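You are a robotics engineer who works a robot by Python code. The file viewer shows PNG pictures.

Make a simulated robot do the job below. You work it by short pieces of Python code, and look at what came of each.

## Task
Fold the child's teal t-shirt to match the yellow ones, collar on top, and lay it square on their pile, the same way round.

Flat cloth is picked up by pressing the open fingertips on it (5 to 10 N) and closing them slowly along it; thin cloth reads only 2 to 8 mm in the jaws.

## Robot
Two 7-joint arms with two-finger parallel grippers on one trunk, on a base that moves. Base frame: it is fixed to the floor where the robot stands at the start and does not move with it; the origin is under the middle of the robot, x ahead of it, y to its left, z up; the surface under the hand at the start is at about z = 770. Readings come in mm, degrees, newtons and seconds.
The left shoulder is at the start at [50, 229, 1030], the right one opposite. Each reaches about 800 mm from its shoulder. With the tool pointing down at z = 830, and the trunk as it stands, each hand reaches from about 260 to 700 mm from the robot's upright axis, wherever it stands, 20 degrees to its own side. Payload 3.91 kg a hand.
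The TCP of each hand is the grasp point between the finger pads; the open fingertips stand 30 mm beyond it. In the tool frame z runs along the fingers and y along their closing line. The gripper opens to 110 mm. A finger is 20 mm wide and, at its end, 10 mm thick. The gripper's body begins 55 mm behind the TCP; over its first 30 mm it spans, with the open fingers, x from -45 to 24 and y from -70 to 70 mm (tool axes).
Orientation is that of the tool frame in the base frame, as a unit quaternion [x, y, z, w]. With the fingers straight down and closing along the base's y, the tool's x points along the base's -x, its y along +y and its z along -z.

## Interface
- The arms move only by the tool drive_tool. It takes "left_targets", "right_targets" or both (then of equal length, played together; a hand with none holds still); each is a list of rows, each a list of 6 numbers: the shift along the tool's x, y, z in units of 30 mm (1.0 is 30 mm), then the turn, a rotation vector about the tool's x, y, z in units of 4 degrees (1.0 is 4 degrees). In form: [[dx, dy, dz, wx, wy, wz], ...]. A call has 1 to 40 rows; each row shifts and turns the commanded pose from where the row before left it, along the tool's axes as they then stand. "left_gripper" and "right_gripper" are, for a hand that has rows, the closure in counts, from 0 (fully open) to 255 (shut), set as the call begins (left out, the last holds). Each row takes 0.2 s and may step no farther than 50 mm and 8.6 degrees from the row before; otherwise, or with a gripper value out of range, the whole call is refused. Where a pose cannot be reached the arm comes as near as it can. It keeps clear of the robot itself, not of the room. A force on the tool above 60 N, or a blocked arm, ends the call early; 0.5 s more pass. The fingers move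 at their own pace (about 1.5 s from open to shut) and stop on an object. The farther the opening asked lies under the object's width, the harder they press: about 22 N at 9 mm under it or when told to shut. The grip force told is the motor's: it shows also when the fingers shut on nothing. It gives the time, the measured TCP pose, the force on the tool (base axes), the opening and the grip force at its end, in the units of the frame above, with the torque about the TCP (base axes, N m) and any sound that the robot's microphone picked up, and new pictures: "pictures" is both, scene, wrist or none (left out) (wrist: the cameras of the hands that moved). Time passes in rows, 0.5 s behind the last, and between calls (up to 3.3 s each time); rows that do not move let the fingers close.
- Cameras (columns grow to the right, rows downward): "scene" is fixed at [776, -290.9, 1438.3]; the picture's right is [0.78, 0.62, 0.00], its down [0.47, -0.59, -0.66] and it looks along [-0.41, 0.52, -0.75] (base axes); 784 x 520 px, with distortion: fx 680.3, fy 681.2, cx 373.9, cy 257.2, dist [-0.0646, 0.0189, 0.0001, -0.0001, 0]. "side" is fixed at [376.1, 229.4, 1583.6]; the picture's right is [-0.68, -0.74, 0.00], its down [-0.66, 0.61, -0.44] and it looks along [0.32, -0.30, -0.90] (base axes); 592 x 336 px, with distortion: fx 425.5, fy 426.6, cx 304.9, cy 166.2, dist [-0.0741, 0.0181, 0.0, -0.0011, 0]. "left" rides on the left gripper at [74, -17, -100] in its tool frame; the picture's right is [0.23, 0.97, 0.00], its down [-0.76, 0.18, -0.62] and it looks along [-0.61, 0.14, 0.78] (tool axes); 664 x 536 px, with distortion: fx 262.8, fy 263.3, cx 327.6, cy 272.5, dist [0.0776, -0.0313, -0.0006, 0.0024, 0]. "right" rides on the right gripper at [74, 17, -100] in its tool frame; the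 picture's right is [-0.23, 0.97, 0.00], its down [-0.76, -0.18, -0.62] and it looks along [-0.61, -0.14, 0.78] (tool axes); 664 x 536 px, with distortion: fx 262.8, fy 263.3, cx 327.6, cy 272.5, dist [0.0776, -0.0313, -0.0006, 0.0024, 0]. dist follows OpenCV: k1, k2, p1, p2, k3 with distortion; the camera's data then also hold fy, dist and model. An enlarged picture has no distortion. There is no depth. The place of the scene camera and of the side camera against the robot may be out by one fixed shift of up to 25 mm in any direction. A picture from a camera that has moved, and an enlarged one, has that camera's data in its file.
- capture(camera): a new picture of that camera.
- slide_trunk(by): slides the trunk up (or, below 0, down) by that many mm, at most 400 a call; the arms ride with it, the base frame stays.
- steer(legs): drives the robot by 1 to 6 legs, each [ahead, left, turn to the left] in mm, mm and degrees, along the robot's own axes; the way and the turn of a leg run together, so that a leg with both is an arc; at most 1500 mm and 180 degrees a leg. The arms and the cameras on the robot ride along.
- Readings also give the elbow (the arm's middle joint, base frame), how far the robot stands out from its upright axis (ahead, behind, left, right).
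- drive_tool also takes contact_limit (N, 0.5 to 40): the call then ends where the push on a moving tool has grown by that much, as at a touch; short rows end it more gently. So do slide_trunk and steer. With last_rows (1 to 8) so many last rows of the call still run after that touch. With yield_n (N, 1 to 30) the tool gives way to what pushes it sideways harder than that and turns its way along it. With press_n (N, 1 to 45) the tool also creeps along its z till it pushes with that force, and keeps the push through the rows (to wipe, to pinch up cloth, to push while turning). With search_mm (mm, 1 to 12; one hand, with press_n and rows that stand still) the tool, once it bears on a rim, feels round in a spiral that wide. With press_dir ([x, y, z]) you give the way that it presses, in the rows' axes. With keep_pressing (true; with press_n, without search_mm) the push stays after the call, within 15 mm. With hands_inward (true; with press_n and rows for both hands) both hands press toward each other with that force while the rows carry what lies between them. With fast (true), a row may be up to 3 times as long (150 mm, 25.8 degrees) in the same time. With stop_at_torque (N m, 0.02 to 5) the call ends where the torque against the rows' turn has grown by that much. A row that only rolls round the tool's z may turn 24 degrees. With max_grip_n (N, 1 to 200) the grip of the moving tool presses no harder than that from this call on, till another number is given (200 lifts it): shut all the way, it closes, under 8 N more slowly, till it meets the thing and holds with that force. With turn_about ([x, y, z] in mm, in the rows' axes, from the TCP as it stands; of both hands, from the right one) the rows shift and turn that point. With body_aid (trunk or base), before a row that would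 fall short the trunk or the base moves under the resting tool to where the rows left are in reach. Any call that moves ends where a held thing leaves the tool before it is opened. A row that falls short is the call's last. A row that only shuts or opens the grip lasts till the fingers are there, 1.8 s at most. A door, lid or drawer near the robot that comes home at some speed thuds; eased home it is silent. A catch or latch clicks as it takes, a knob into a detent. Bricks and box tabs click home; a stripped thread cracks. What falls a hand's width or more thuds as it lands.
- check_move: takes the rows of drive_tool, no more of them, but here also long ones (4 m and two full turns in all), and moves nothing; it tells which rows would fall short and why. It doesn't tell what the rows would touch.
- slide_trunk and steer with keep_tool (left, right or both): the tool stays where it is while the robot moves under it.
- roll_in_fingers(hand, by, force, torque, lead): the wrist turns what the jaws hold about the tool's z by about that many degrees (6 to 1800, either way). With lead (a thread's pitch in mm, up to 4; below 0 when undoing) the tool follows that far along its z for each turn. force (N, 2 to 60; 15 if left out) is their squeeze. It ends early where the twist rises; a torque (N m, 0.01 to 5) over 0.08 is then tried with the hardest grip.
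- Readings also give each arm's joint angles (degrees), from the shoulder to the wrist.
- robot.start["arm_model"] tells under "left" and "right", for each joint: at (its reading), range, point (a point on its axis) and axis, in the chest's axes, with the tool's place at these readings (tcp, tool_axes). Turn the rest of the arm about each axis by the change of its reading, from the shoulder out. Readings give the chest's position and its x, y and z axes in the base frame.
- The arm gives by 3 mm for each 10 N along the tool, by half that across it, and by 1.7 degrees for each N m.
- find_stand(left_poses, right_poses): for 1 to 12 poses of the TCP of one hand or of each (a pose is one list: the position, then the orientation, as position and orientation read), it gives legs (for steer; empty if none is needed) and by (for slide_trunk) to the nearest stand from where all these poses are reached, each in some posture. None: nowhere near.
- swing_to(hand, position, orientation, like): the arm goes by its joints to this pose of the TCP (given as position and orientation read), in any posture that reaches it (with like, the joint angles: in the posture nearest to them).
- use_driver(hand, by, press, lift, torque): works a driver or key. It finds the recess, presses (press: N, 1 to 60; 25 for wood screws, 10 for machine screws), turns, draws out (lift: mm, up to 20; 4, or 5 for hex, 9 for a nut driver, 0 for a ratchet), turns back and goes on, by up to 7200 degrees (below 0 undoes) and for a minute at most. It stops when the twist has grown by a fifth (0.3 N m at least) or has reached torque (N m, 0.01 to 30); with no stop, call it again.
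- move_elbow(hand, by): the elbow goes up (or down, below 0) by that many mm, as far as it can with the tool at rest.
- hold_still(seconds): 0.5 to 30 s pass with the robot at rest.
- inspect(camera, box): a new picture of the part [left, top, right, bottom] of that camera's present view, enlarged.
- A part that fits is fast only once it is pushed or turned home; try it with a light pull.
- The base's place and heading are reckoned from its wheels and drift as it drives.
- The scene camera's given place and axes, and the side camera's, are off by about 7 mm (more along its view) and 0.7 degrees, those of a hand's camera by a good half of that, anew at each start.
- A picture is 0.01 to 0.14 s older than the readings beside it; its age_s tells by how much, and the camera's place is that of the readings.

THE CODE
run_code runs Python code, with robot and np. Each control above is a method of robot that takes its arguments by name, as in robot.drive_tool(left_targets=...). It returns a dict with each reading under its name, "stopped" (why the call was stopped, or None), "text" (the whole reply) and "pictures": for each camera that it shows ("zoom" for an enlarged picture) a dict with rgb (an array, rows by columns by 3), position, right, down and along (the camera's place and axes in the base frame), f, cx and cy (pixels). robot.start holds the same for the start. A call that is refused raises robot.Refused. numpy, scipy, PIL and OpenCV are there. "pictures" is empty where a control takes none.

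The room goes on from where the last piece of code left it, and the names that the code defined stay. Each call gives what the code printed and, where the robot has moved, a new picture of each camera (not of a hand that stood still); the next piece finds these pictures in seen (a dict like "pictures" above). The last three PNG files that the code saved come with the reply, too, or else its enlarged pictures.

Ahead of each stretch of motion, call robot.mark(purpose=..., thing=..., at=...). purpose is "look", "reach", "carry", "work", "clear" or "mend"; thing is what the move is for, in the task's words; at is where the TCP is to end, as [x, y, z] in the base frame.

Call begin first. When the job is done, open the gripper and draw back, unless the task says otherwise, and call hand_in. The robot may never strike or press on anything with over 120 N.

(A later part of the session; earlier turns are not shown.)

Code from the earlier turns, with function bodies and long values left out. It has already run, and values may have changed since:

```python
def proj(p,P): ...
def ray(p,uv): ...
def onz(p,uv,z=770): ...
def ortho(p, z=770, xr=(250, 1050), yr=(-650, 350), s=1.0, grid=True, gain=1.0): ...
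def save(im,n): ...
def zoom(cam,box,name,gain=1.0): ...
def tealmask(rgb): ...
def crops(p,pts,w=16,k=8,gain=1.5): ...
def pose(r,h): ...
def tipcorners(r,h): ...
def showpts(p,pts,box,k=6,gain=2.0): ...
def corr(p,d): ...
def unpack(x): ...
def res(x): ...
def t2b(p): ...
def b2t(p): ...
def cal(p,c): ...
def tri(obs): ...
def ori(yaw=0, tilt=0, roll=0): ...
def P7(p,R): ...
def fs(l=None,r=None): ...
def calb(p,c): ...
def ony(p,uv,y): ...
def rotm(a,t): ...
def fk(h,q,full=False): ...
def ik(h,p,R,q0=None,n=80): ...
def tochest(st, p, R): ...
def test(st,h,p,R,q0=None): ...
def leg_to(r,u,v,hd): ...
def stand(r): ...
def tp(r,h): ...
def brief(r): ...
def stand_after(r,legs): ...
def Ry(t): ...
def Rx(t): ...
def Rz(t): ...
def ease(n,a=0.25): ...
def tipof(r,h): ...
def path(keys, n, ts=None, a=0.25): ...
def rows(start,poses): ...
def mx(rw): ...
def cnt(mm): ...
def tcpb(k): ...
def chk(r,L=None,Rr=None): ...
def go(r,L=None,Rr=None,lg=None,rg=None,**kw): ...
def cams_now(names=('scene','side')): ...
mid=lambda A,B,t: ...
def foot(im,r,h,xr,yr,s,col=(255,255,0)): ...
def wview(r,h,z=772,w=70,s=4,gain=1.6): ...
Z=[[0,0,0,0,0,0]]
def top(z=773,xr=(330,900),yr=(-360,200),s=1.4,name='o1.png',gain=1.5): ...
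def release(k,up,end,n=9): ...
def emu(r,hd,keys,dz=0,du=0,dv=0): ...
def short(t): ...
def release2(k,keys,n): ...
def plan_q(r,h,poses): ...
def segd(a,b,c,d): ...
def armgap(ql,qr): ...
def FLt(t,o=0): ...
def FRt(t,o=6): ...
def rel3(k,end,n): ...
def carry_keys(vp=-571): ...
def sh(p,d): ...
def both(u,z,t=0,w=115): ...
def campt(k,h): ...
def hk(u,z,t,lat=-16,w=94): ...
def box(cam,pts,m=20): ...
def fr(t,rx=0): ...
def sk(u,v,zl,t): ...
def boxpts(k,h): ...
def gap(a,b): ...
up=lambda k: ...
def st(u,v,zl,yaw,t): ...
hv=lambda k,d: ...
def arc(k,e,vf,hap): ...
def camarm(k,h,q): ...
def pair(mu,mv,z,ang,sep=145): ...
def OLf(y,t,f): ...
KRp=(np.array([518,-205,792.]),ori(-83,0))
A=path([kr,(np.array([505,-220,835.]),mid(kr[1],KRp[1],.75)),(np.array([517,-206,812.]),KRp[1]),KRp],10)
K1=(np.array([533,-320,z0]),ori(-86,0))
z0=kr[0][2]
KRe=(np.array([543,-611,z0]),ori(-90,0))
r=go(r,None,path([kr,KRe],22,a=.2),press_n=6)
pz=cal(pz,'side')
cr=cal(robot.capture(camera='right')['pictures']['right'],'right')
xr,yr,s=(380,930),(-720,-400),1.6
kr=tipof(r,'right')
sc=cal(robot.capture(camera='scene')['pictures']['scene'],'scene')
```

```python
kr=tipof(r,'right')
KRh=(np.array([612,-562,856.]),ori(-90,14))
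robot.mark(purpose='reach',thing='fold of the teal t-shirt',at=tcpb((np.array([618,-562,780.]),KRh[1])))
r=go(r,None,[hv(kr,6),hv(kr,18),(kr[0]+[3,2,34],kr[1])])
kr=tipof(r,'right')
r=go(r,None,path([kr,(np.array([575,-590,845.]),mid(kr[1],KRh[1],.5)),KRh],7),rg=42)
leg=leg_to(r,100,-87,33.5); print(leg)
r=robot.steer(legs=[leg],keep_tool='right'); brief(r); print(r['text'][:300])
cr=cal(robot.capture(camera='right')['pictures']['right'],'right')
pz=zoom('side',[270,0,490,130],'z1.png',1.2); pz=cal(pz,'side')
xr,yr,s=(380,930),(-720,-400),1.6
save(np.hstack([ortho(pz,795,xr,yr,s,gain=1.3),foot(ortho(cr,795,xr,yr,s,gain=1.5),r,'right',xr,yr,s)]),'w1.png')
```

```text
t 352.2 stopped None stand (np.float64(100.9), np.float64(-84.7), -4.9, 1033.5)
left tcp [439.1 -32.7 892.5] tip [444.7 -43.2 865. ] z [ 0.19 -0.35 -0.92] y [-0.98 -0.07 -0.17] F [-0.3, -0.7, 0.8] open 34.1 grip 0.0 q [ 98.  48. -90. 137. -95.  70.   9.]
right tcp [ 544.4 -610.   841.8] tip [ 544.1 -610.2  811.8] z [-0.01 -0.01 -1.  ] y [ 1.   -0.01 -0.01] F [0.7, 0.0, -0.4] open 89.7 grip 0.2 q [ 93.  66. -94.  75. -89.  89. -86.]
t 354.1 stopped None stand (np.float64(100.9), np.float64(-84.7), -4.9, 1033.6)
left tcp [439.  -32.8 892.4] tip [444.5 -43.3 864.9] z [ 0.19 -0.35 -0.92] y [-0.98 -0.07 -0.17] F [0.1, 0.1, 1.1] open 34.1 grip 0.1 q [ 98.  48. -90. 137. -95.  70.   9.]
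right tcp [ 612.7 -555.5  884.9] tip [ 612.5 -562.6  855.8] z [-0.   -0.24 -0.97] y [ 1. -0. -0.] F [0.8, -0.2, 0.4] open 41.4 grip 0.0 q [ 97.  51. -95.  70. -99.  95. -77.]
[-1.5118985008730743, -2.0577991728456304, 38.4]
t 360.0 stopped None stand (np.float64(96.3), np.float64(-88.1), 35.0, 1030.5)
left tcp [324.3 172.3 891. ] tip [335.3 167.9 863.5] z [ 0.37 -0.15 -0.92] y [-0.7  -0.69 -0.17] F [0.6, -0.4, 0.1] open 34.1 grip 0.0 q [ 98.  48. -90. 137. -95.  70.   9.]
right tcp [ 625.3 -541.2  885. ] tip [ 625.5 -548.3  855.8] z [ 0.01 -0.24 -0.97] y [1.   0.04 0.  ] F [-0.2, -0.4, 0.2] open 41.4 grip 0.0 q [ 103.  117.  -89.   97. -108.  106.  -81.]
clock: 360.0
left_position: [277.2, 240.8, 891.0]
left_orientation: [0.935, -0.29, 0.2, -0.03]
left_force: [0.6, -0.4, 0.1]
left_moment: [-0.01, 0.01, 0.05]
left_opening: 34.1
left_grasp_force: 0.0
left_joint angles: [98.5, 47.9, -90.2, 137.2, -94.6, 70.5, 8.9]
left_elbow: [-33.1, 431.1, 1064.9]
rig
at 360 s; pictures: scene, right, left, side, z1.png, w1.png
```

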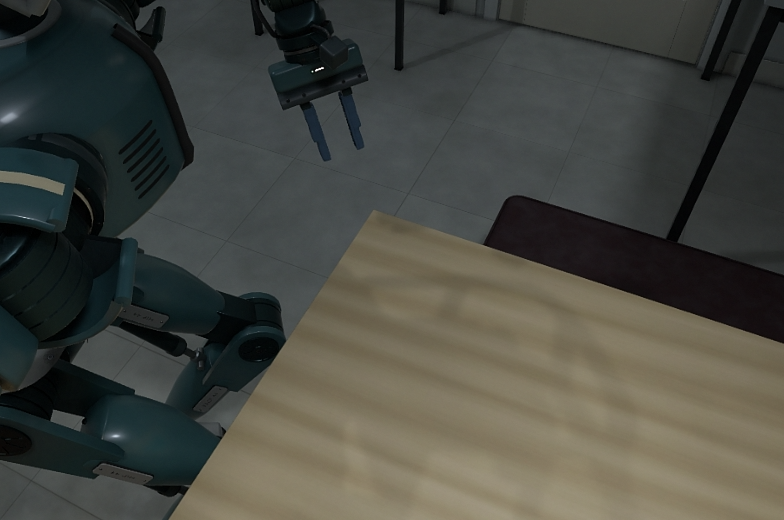

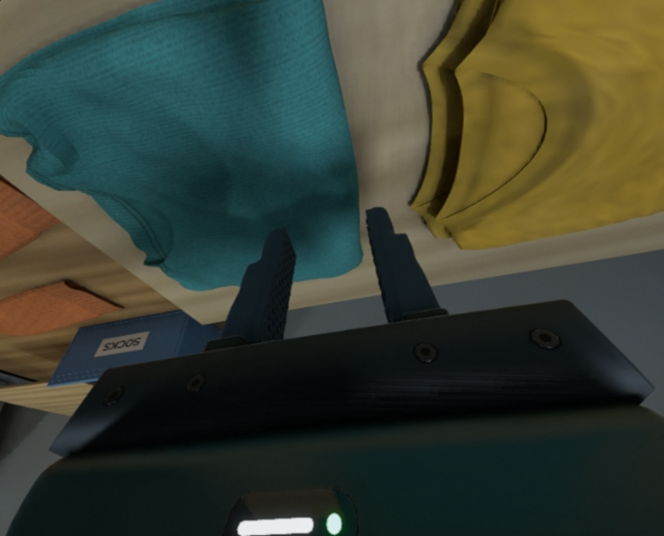

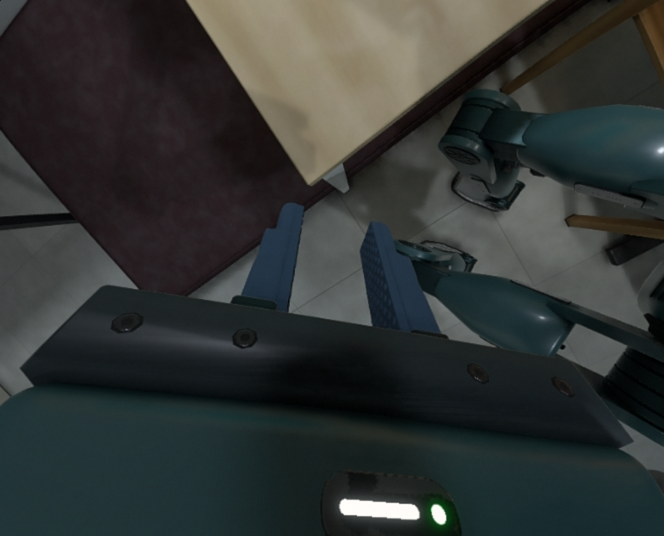

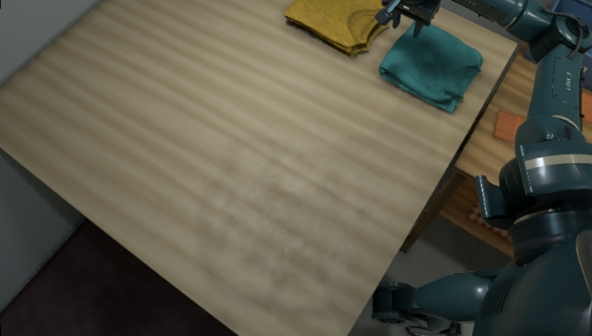

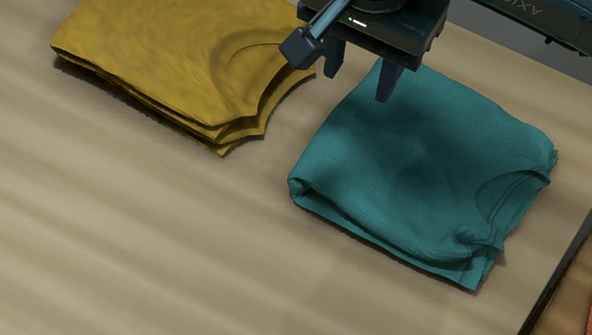

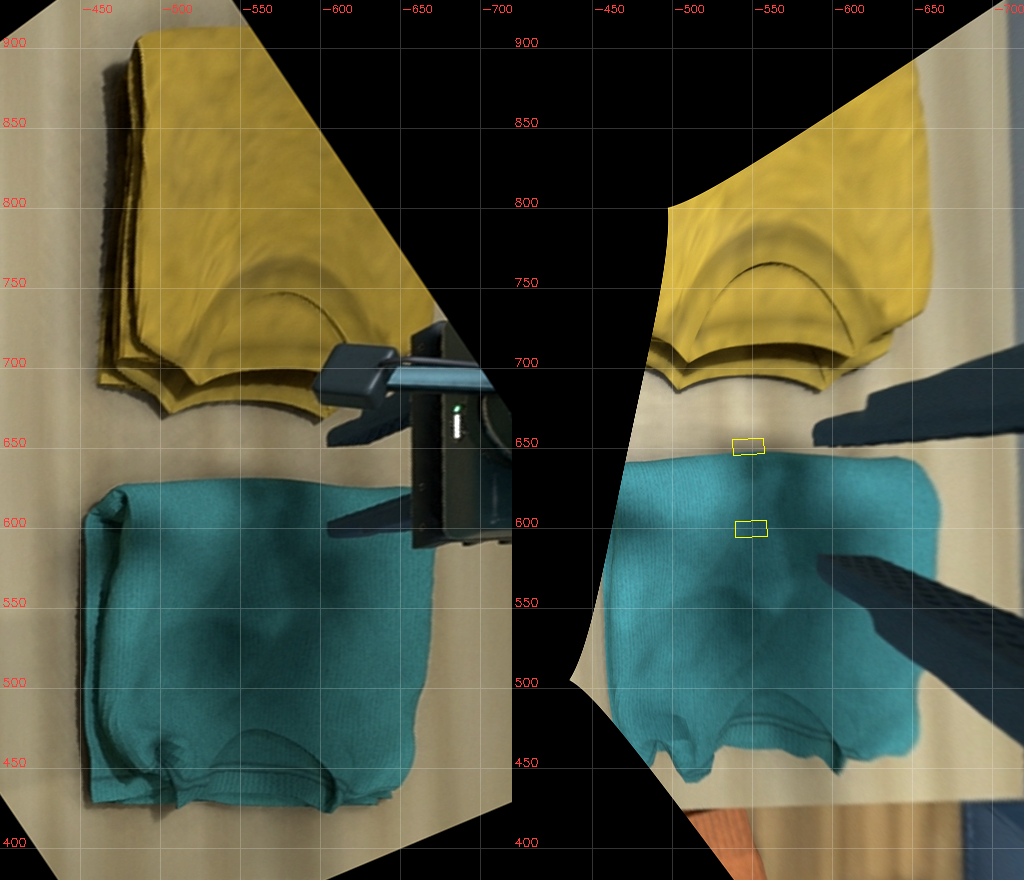

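```python
cr=cal(robot.capture(camera='right')['pictures']['right'],'right')
xr,yr,s=(420,940),(-690,-420),1.9
save(np.hstack([foot(ortho(cr,z,xr,yr,s,gain=1.5),r,'right',xr,yr,s) for z in(770,788,806)]),'w1.png')
print(np.round(cr['position']))
```

```text
[ 639. -449.  963.]
at 360 s; pictures: w1.png
```

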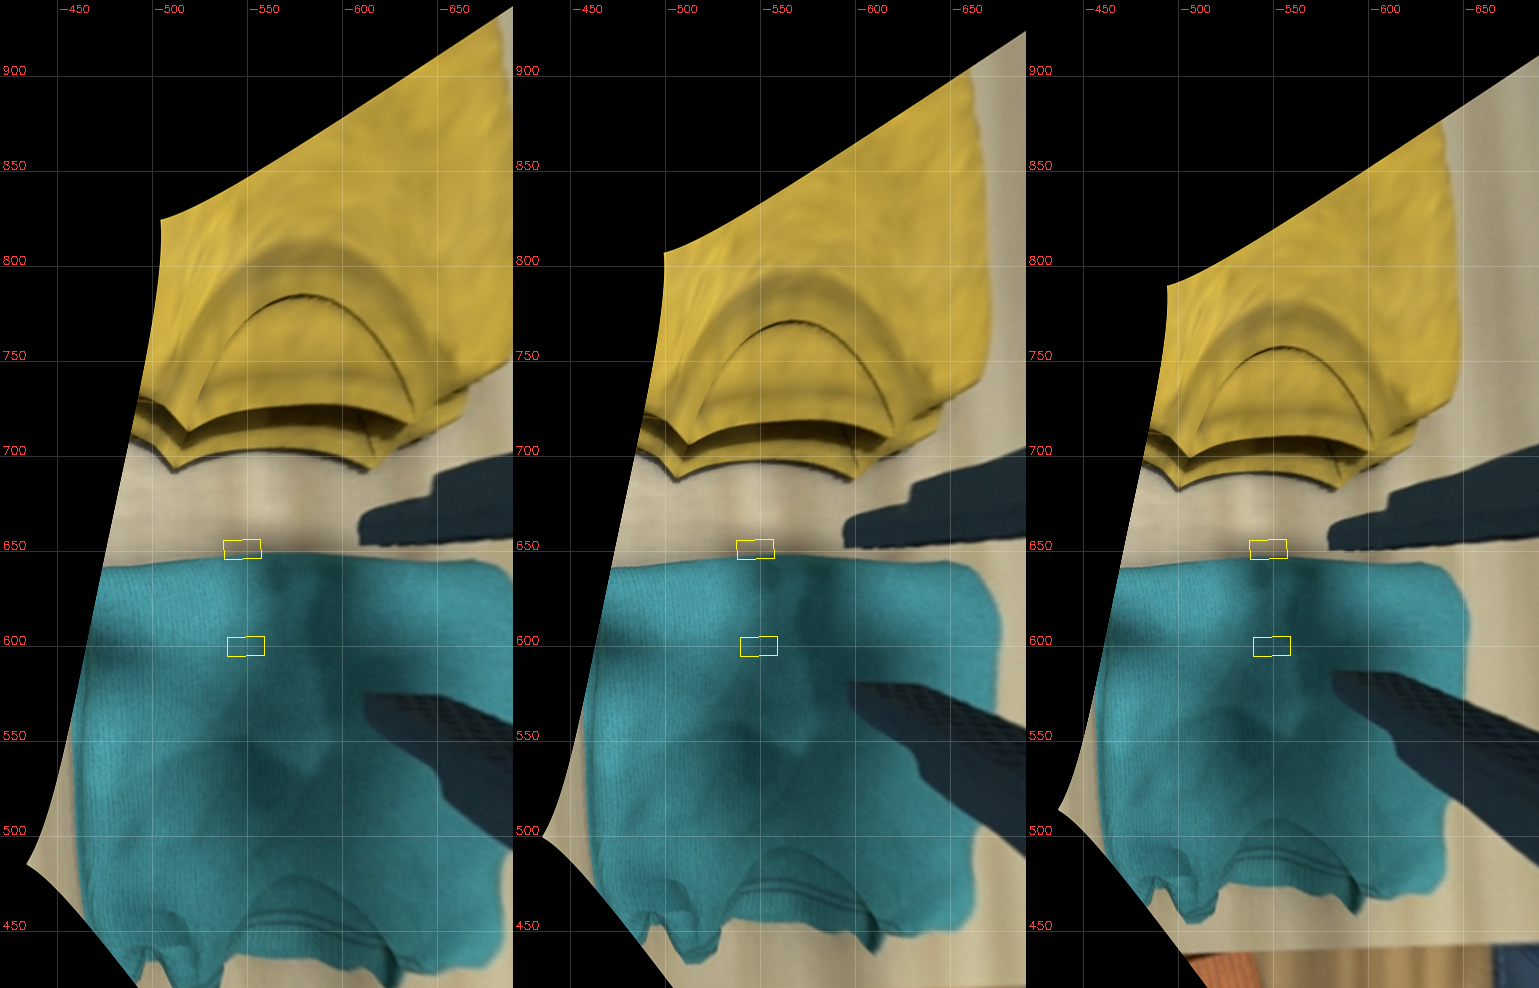

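```python
kr=tipof(r,'right')
KRp=(np.array([635,-555,787.]),ori(-89,12))
A=path([kr,(np.array([634,-554,822.]),KRp[1]),KRp],7)
print(short(chk(r,None,A)))
robot.mark(purpose='reach',thing='fold of the teal t-shirt',at=tcpb(hv(KRp,-8)))
r=go(r,None,A)
pd=[float(x) for x in tipof(r,'right')[1].T@[0,0,-1]]
r=robot.drive_tool(right_targets=Z*5,press_n=7,press_dir=pd); brief(r)
im0=wview(r,'right',780,70,4.5)
zoom('side',[270,0,490,130],'z1.png',1.3)
save(im0,'w1.png')
```

```text
every row is in reach
t 361.8 stopped None stand (np.float64(96.3), np.float64(-88.1), 35.0, 1031.8)
left tcp [324.3 172.4 891.1] tip [335.3 168.  863.6] z [ 0.37 -0.15 -0.92] y [-0.7  -0.69 -0.17] F [0.2, 0.5, 0.0] open 34.1 grip 0.1 q [ 98.  48. -90. 137. -95.  70.   9.]
right tcp [ 635.  -547.4  815.8] tip [ 635.3 -553.5  786.4] z [ 0.01 -0.2  -0.98] y [1.   0.02 0.  ] F [0.5, -0.7, 0.0] open 41.4 grip 0.2 q [  99.  117. -100.   93. -106.   91.  -79.]
t 363.1 stopped None stand (np.float64(96.3), np.float64(-88.1), 35.0, 1031.9)
left tcp [324.1 172.5 891.1] tip [335.2 168.1 863.6] z [ 0.37 -0.15 -0.92] y [-0.7  -0.69 -0.17] F [0.2, 0.4, 0.5] open 34.1 grip 0.1 q [ 98.  48. -90. 137. -95.  70.   9.]
right tcp [ 633.9 -548.3  805.3] tip [ 634.1 -554.4  775.9] z [ 0.01 -0.2  -0.98] y [1.   0.02 0.  ] F [-0.1, -0.2, 2.7] open 41.4 grip 0.1 q [  99.  117. -101.   93. -106.   89.  -79.]
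at 363 s; pictures: scene, right, side, z1.png, w1.png
```

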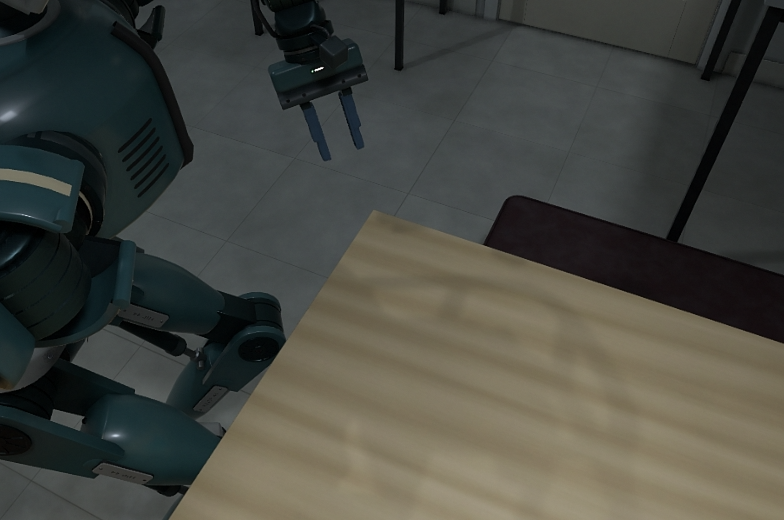

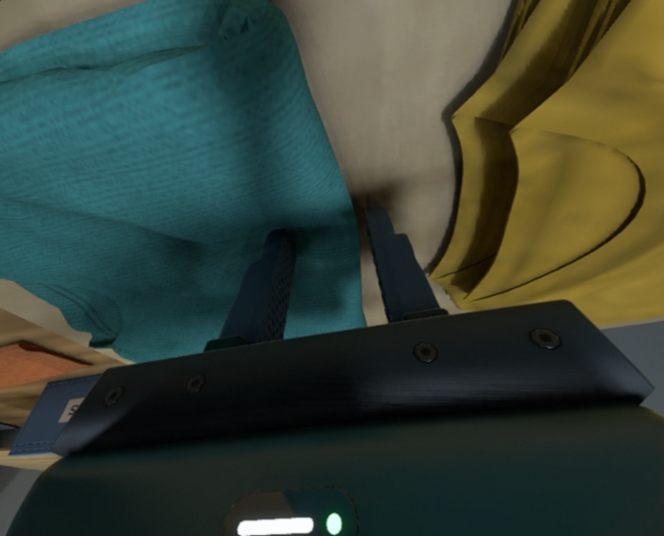

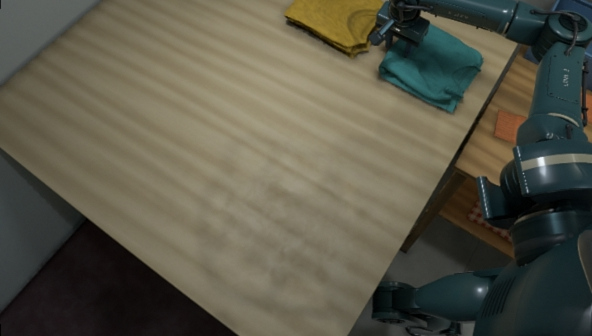

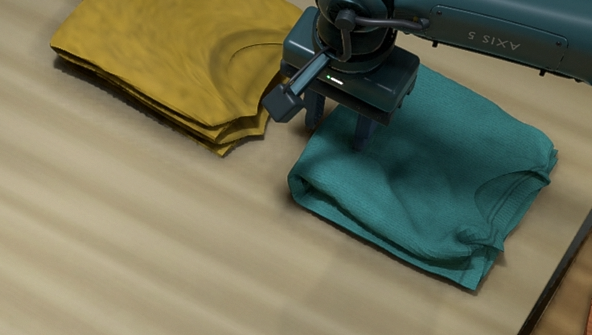

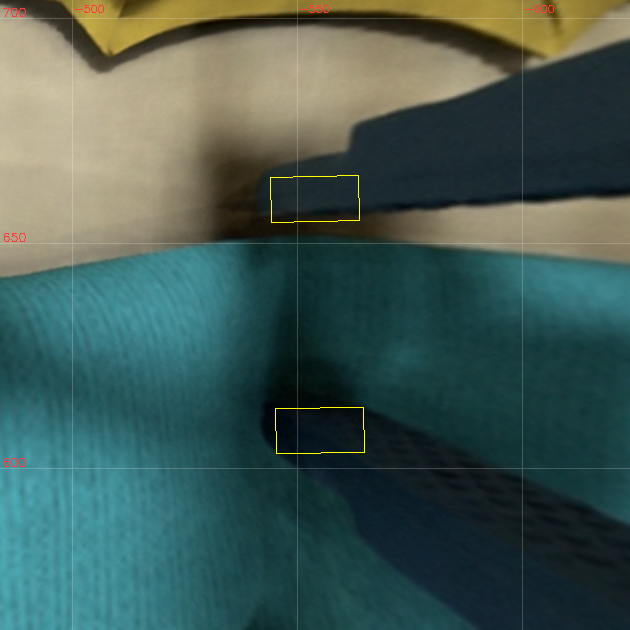

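```python
r=robot.drive_tool(right_targets=Z*6,right_gripper=255,press_n=7,press_dir=pd,max_grip_n=22); brief(r)
zoom('side',[270,0,490,130],'z1.png',1.3)
kr=tipof(r,'right')
K1=(np.array([640,-555,836.]),Ry(3)@ori(-89,12))
robot.mark(purpose='carry',thing='folded teal t-shirt onto the pile',at=tcpb((np.array([888,-555,826.]),Ry(21)@ori(-89,12))))
r=go(r,None,path([kr,K1],8),rg=0)
zoom('side',[300,0,490,130],'z2.png',1.4)
```

```text
t 365.0 stopped None stand (np.float64(96.3), np.float64(-88.1), 35.0, 1032.1)
left tcp [323.8 172.7 891. ] tip [334.9 168.3 863.5] z [ 0.37 -0.15 -0.92] y [-0.7  -0.69 -0.17] F [0.5, 0.1, 0.1] open 34.1 grip 0.1 q [ 98.  48. -90. 137. -95.  70.   9.]
right tcp [ 633.8 -548.3  805. ] tip [ 634.  -554.4  775.6] z [ 0.01 -0.2  -0.98] y [1.   0.02 0.  ] F [-1.5, 0.0, 6.2] open 6.1 grip 21.8 q [  99.  117. -102.   93. -106.   89.  -79.]
t 367.2 stopped None stand (np.float64(96.3), np.float64(-88.1), 35.0, 1033.3)
left tcp [324.3 172.3 891. ] tip [335.3 167.9 863.5] z [ 0.37 -0.15 -0.92] y [-0.7  -0.69 -0.17] F [-0.5, -0.1, -0.6] open 34.1 grip 0.1 q [ 98.  48. -90. 137. -95.  70.   9.]
right tcp [ 639.4 -549.1  863.7] tip [ 640.9 -555.4  834.4] z [ 0.05 -0.21 -0.98] y [1.   0.02 0.05] F [0.6, 0.3, 0.1] open 6.1 grip 21.9 q [ 100.  117.  -92.   94. -106.   97.  -80.]
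at 367 s; pictures: scene, right, side, z1.png, z2.png
```

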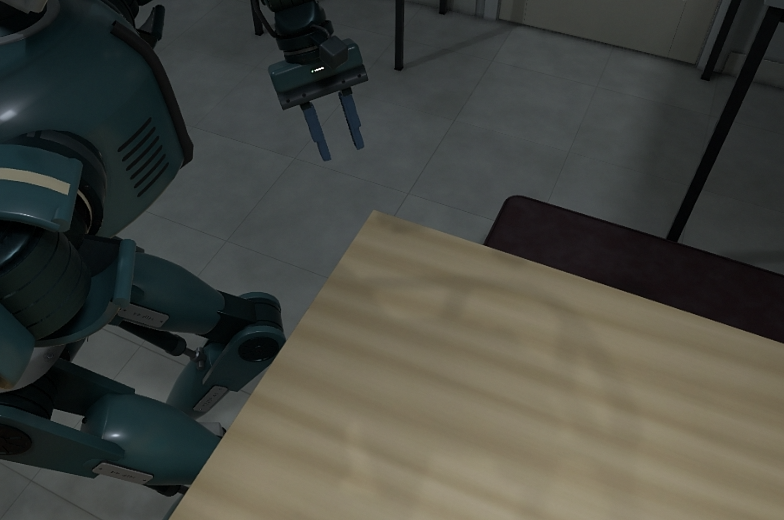

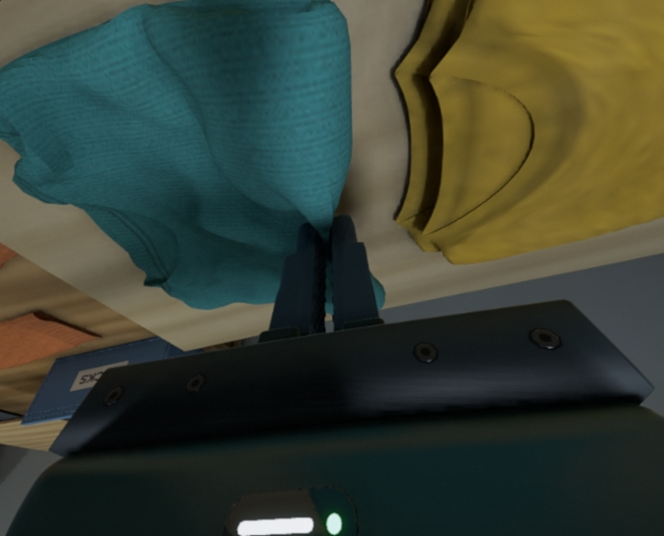

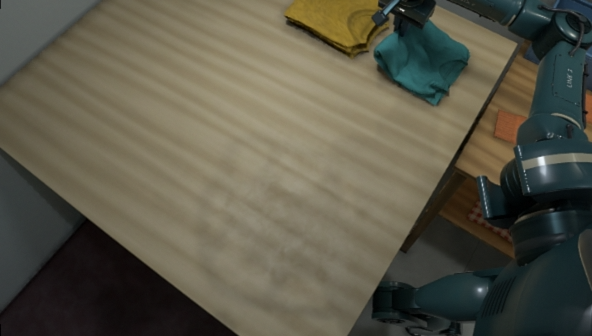

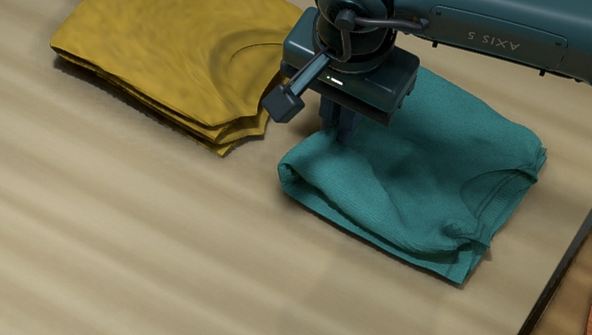

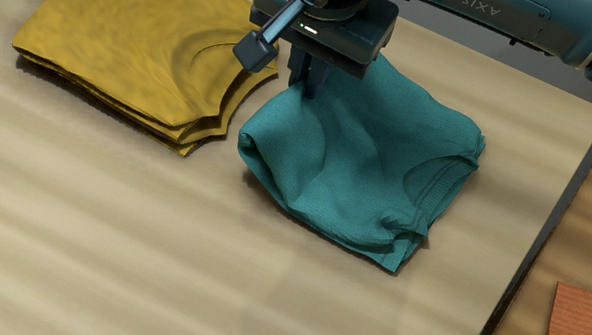

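```python
pz=zoom('side',[340,20,440,110],'z1.png',1.6); pz=cal(pz,'side')
pw=robot.inspect(camera='right',box=[100,0,480,330])['pictures']['zoom']; save(np.clip(pw['rgb']*1.8,0,255).astype(np.uint8),'z2.png'); pw=cal(pw,'right')
print(pz['rgb'].shape,pw['rgb'].shape)
```

```text
(335, 592, 3) (536, 664, 3)
at 367 s; pictures: z1.png, z2.png
```

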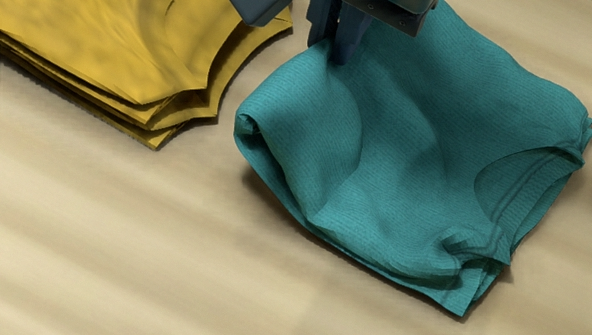

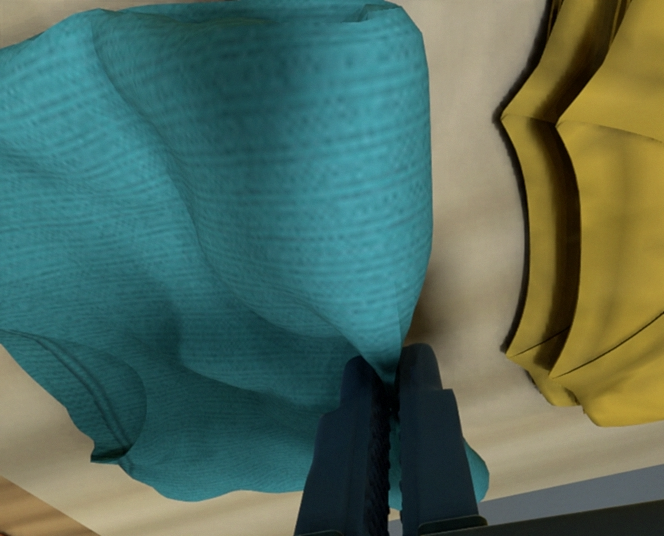

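```python
ps=dict(pz); ps['position']=pz['position']+[15,9,0]
for a,b in (((238,113),(405,8)),((248,116),(366,8)),((308,222),(97,12)),((219,117),(503,117)),((205,89),(556,124))):
    P,e=tri([(ps,np.array(a,float)),(pw,np.array(b,float))]); print(np.round(P),e)
for z in (780,795,810): print(z,np.round(onz(ps,(243,155),z)),np.round(onz(ps,(236,135),z)))
```

```text
[ 662. -471.  838.] [array([0.2, 0. ]), array([ 0.5, -0.4])]
[ 654. -469.  842.] [array([-0.4, -0.1]), array([-1.2,  1.1])]
[ 594. -460.  791.] [array([ 2.7, -0.6]), array([ 2.6, -7.7])]
[ 691. -509.  781.] [array([-2.6, -1.3]), array([-6.2,  2.4])]
[ 702. -508.  801.] [array([-0.5, -0.4]), array([-1.7,  0.3])]
780 [[ 660. -491.  780.]] [[ 672. -503.  780.]]
795 [[ 655. -479.  795.]] [[ 667. -491.  795.]]
810 [[ 651. -467.  810.]] [[ 663. -478.  810.]]
at 367 s; pictures: none, as the robot has not moved
```

```python
kr=tipof(r,'right')
O=lambda f:Ry(f)@ori(-88.5,12)
K=[kr,(np.array([672,-555,860.]),O(4)),(np.array([720,-555,874.]),O(6)),(np.array([770,-555,876.]),O(9))]
K2=[K[-1],(np.array([825,-555,862.]),O(14)),(np.array([868,-555,840.]),O(19)),(np.array([888,-555,826.]),O(22))]
A=path(K,15)
print(short(chk(r,None,A+path(K2,14))))
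r=go(r,None,A)
zoom('side',[270,0,490,130],'z1.png',1.4)
```

```text
every row is in reach
t 370.7 stopped None stand (np.float64(96.3), np.float64(-88.1), 35.0, 1033.3)
left tcp [324.3 172.3 891.1] tip [335.3 167.9 863.6] z [ 0.37 -0.15 -0.92] y [-0.7  -0.69 -0.17] F [0.7, -0.1, 0.5] open 34.1 grip 0.1 q [ 98.  48. -90. 137. -95.  70.   9.]
right tcp [ 765.4 -549.1  904.9] tip [ 770.1 -555.6  876. ] z [ 0.16 -0.21 -0.96] y [0.99 0.02 0.16] F [-1.1, 0.0, -0.9] open 6.4 grip 22.0 q [  97.   96.  -85.   65. -109.   92.  -88.]
at 371 s; pictures: scene, right, side, z1.png
```

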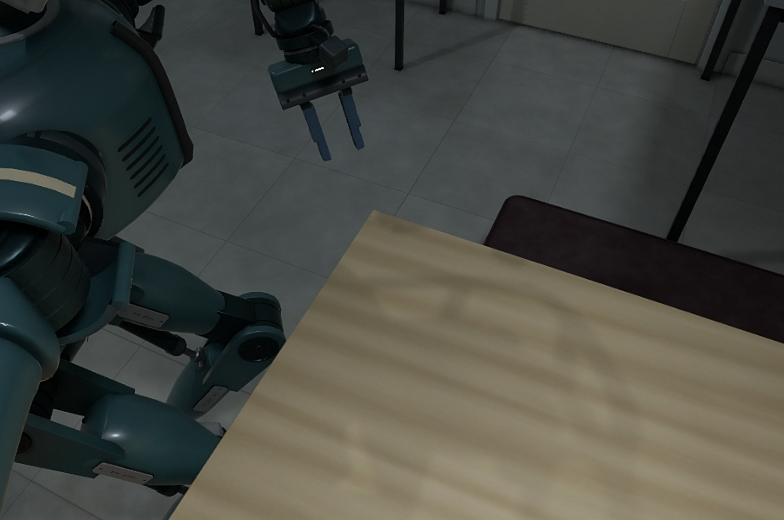

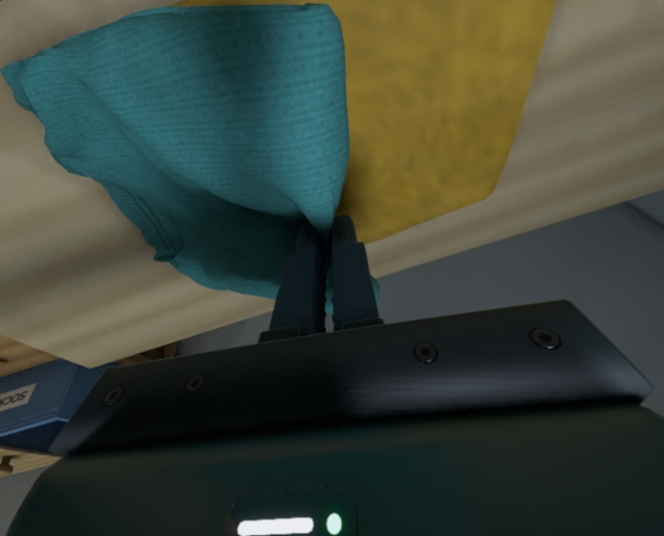

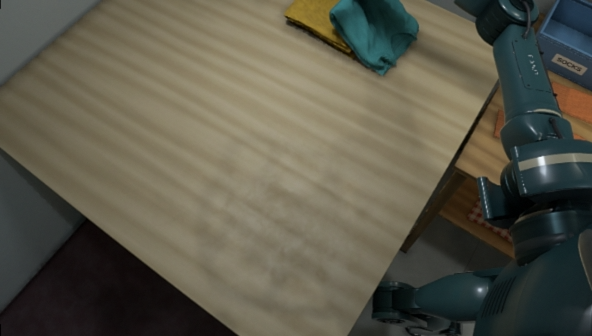

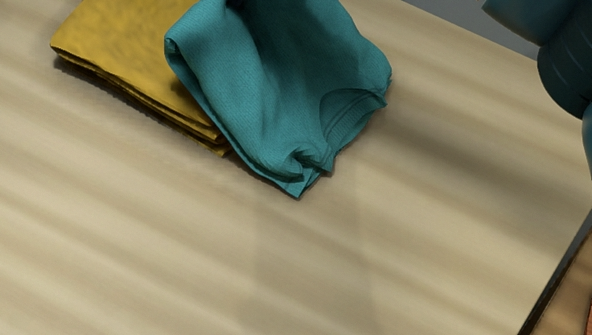

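```python
cr=cal(robot.capture(camera='right')['pictures']['right'],'right')
print(np.round(onz(cr,(494,196),803)),np.round(onz(cr,(522,110),803)),np.round(onz(cr,(551,10),803)),np.round(onz(cr,(400,230),805)))
kr=tipof(r,'right')
K2=[kr,(np.array([815,-555,870.]),O(13)),(np.array([850,-555,857.]),O(17)),(np.array([872,-555,842.]),O(20))]
A=path(K2,13)
print(short(chk(r,None,A)))
r=go(r,None,A)
pz=cal(zoom('side',[270,0,430,90],'z1.png',1.4),'side'); ps=dict(pz); ps['position']=pz['position']+[15,9,0]
cr=cal(robot.capture(camera='right')['pictures']['right'],'right')
xr,yr,s=(620,980),(-690,-420),2.2
save(np.hstack([ortho(ps,812,xr,yr,s,gain=1.3),foot(ortho(cr,806,xr,yr,s,gain=1.5),r,'right',xr,yr,s)]),'w1.png')
```

```text
[[ 929. -637.  803.]] [[ 928. -564.  803.]] [[ 926. -511.  803.]] [[ 840. -641.  805.]]
every row is in reach
t 373.8 stopped None stand (np.float64(96.3), np.float64(-88.1), 35.0, 1033.3)
left tcp [324.2 172.3 891.1] tip [335.2 167.9 863.6] z [ 0.37 -0.15 -0.92] y [-0.7  -0.69 -0.17] F [0.2, -0.9, -0.5] open 34.1 grip 0.0 q [ 98.  48. -90. 137. -95.  70.   9.]
right tcp [ 861.5 -547.2  870. ] tip [ 871.7 -553.3  842.5] z [ 0.34 -0.2  -0.92] y [0.94 0.03 0.34] F [-0.2, -0.1, -0.1] open 6.0 grip 22.2 q [  90.   80.  -86.   39. -103.   71.  -94.]
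at 374 s; pictures: scene, right, side, z1.png, w1.png
```

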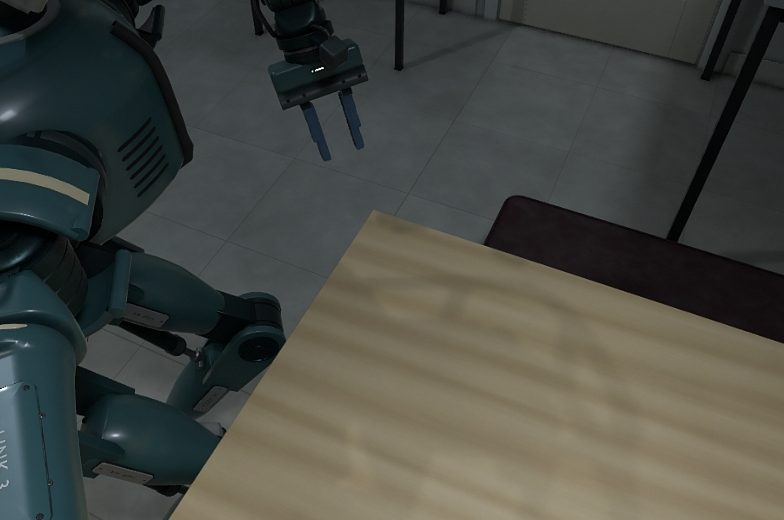

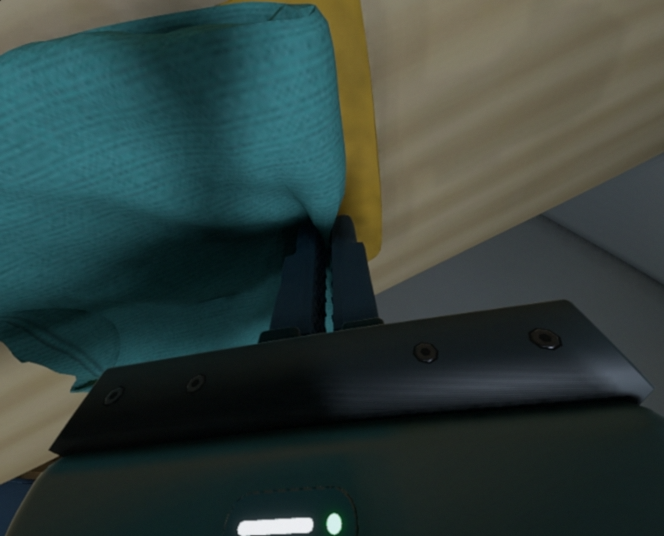

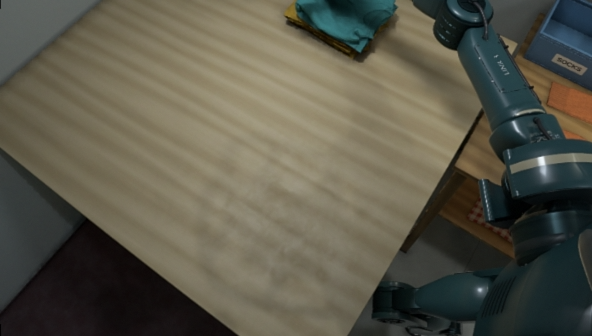

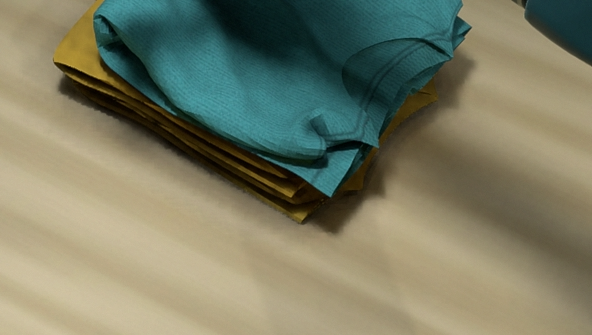

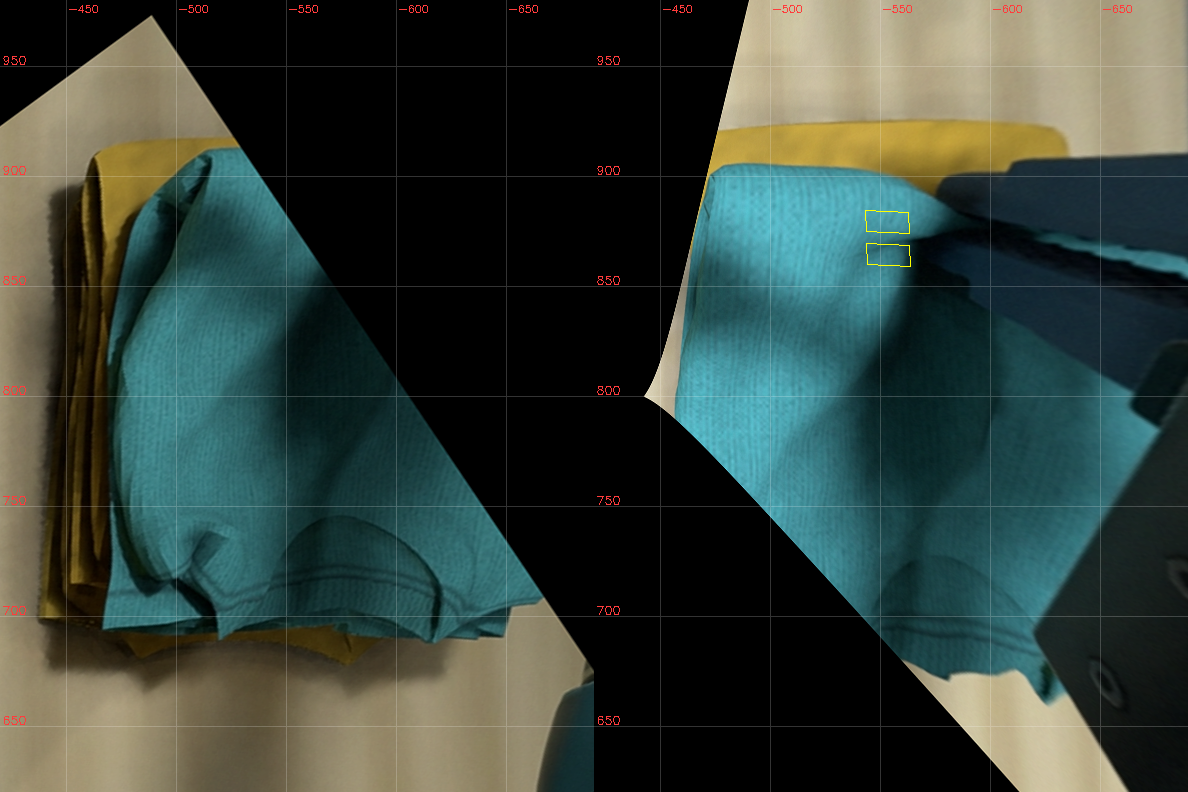

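```python
kr=tipof(r,'right')
Ke=(np.array([893,-551.5,821.]),O(25))
A=path([kr,(np.array([886,-552,836.]),O(23)),Ke],8)
KRh=(np.array([835,-548,900.]),Ry(14)@ori(-88.5,8))
B=release2(Ke,[KRh],9)
print(short(chk(r,None,A+B)), [round(float(x[1]),1) for x in plan_q(r,'right',A+B)])
r=go(r,None,A)
pz=cal(zoom('side',[270,0,430,90],'z1.png',1.4),'side'); ps=dict(pz); ps['position']=pz['position']+[15,9,0]
cr=cal(robot.capture(camera='right')['pictures']['right'],'right')
save(np.hstack([ortho(ps,812,xr,yr,s,gain=1.3),foot(ortho(cr,815,xr,yr,s,gain=1.5),r,'right',xr,yr,s)]),'w1.png')
```

```text
every row is in reach [0.1, 0.2, 0.2, 0.1, 0.1, 0.1, 0.1, 0.1, 0.2, 0.2, 0.1, 0.1, 0.0, 0.0, 0.0, 0.0, 0.3, 0.2, 0.1, 0.1]
t 376.1 stopped None stand (np.float64(96.3), np.float64(-88.1), 35.0, 1033.6)
left tcp [323.6 172.2 892.8] tip [334.7 167.8 865.3] z [ 0.37 -0.15 -0.92] y [-0.7  -0.69 -0.17] F [0.6, -0.8, 0.1] open 34.1 grip 0.0 q [ 98.  48. -90. 137. -95.  70.   9.]
right tcp [ 879.  -546.4  849.5] tip [ 891.5 -552.7  823. ] z [ 0.42 -0.21 -0.88] y [0.91 0.02 0.42] F [-2.0, 0.5, 5.7] open 5.9 grip 21.8 q [ 84.  79. -86.  37. -99.  62. -93.]
at 376 s; pictures: scene, right, side, z1.png, w1.png
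```

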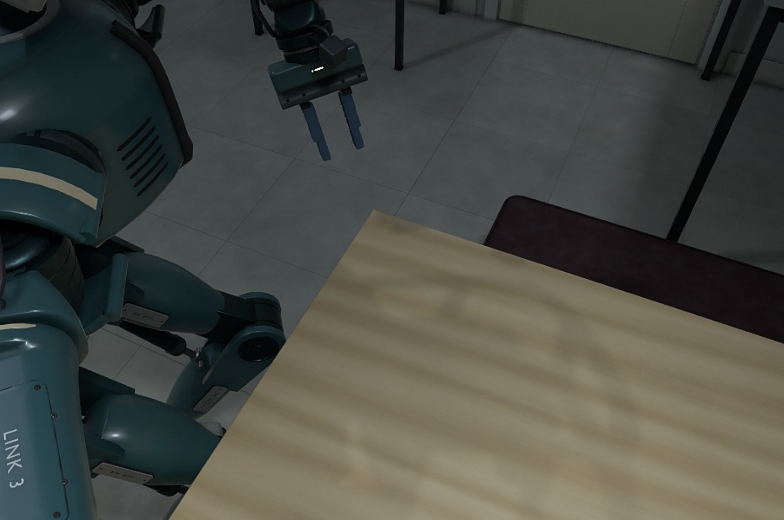

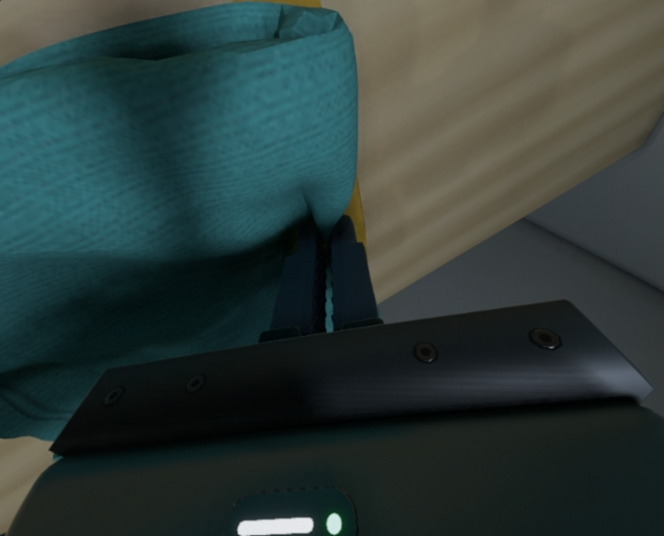

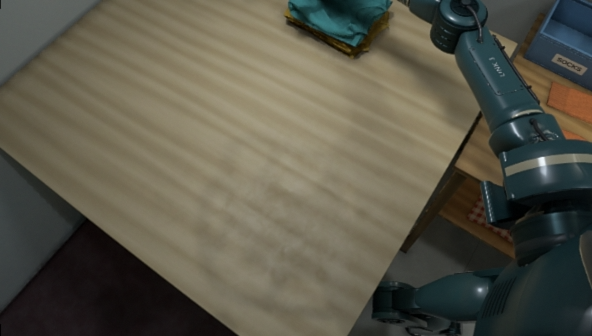

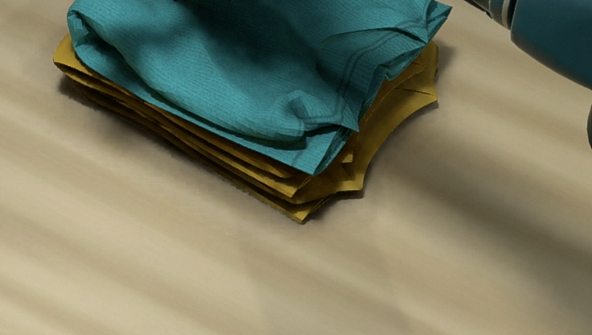

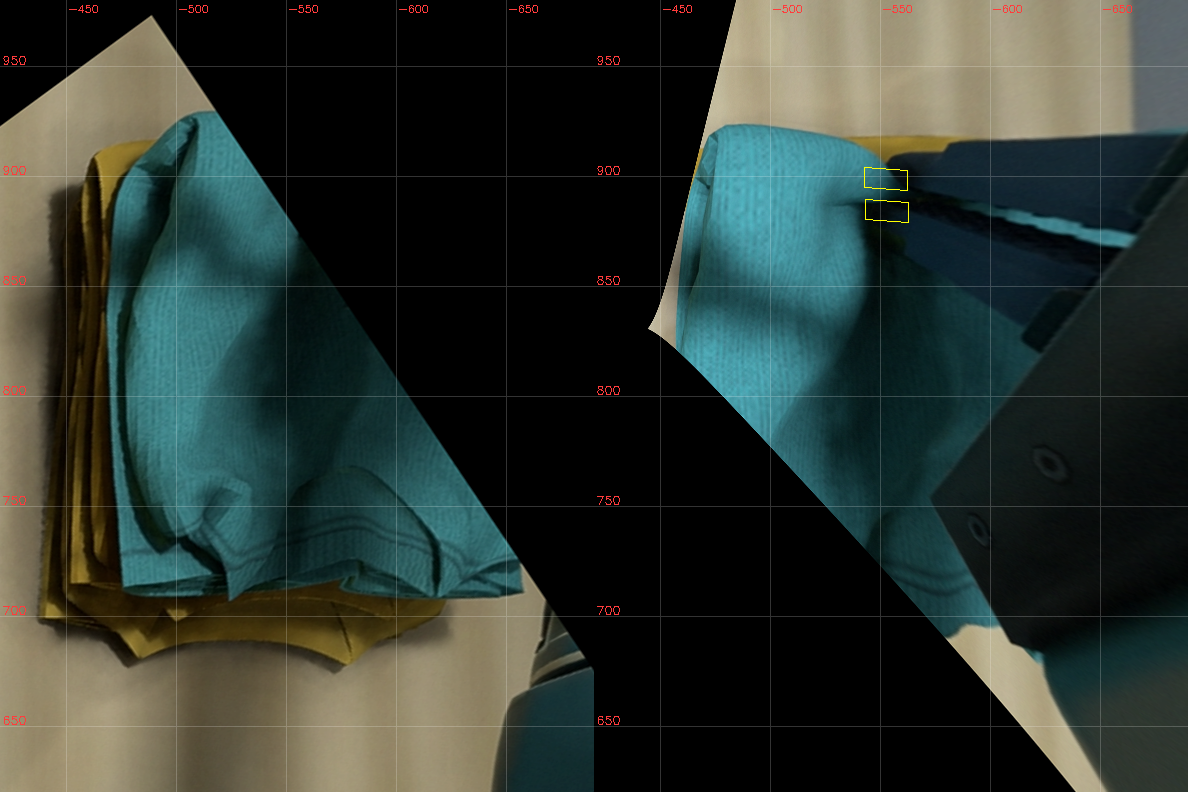

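```python
robot.mark(purpose='clear',thing='teal t-shirt on the pile',at=tcpb(KRh))
kr=tipof(r,'right'); k0=hv(kr,5)
r=go(r,None,[hv(kr,3),k0])
kr=tipof(r,'right')
KRh=(np.array([820,-545,915.]),Ry(14)@ori(-88.5,6))
B=release2(kr,[KRh],10)
print(short(chk(r,None,B)))
r=go(r,None,B,rg=34)
pz=cal(zoom('side',[270,0,430,90],'z1.png',1.4),'side'); ps=dict(pz); ps['position']=pz['position']+[15,9,0]
cr=cal(robot.capture(camera='right')['pictures']['right'],'right')
save(np.hstack([ortho(ps,820,xr,yr,s,gain=1.3),foot(ortho(cr,830,xr,yr,s,gain=1.5),r,'right',xr,yr,s)]),'w1.png')
```

```text
t 376.8 stopped None stand (np.float64(96.3), np.float64(-88.1), 35.0, 1034.2)
left tcp [324.1 172.  892.7] tip [335.1 167.6 865.2] z [ 0.37 -0.15 -0.92] y [-0.7  -0.69 -0.17] F [0.8, 0.3, 0.5] open 34.1 grip 0.1 q [ 98.  48. -90. 137. -95.  70.   9.]
right tcp [ 881.4 -547.3  852.2] tip [ 893.9 -553.6  825.7] z [ 0.42 -0.21 -0.88] y [0.91 0.02 0.42] F [-0.2, 0.5, -0.4] open 5.9 grip 21.5 q [  85.   79.  -86.   37. -100.   62.  -93.]
every row is in reach
t 379.7 stopped None stand (np.float64(96.3), np.float64(-88.1), 35.0, 1034.3)
left tcp [322.5 171.6 892.7] tip [333.5 167.2 865.2] z [ 0.37 -0.15 -0.92] y [-0.7  -0.69 -0.17] F [-0.5, -1.2, 0.1] open 34.1 grip 0.2 q [ 98.  48. -90. 137. -95.  70.   9.]
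right tcp [ 812.5 -540.8  944.1] tip [ 819.8 -544.1  915.2] z [ 0.24 -0.11 -0.96] y [0.97 0.03 0.24] F [-0.7, 0.5, -0.1] open 33.6 grip 0.0 q [ 102.   86.  -81.   48. -110.   92.  -97.]
at 380 s; pictures: scene, right, side, z1.png, w1.png
```

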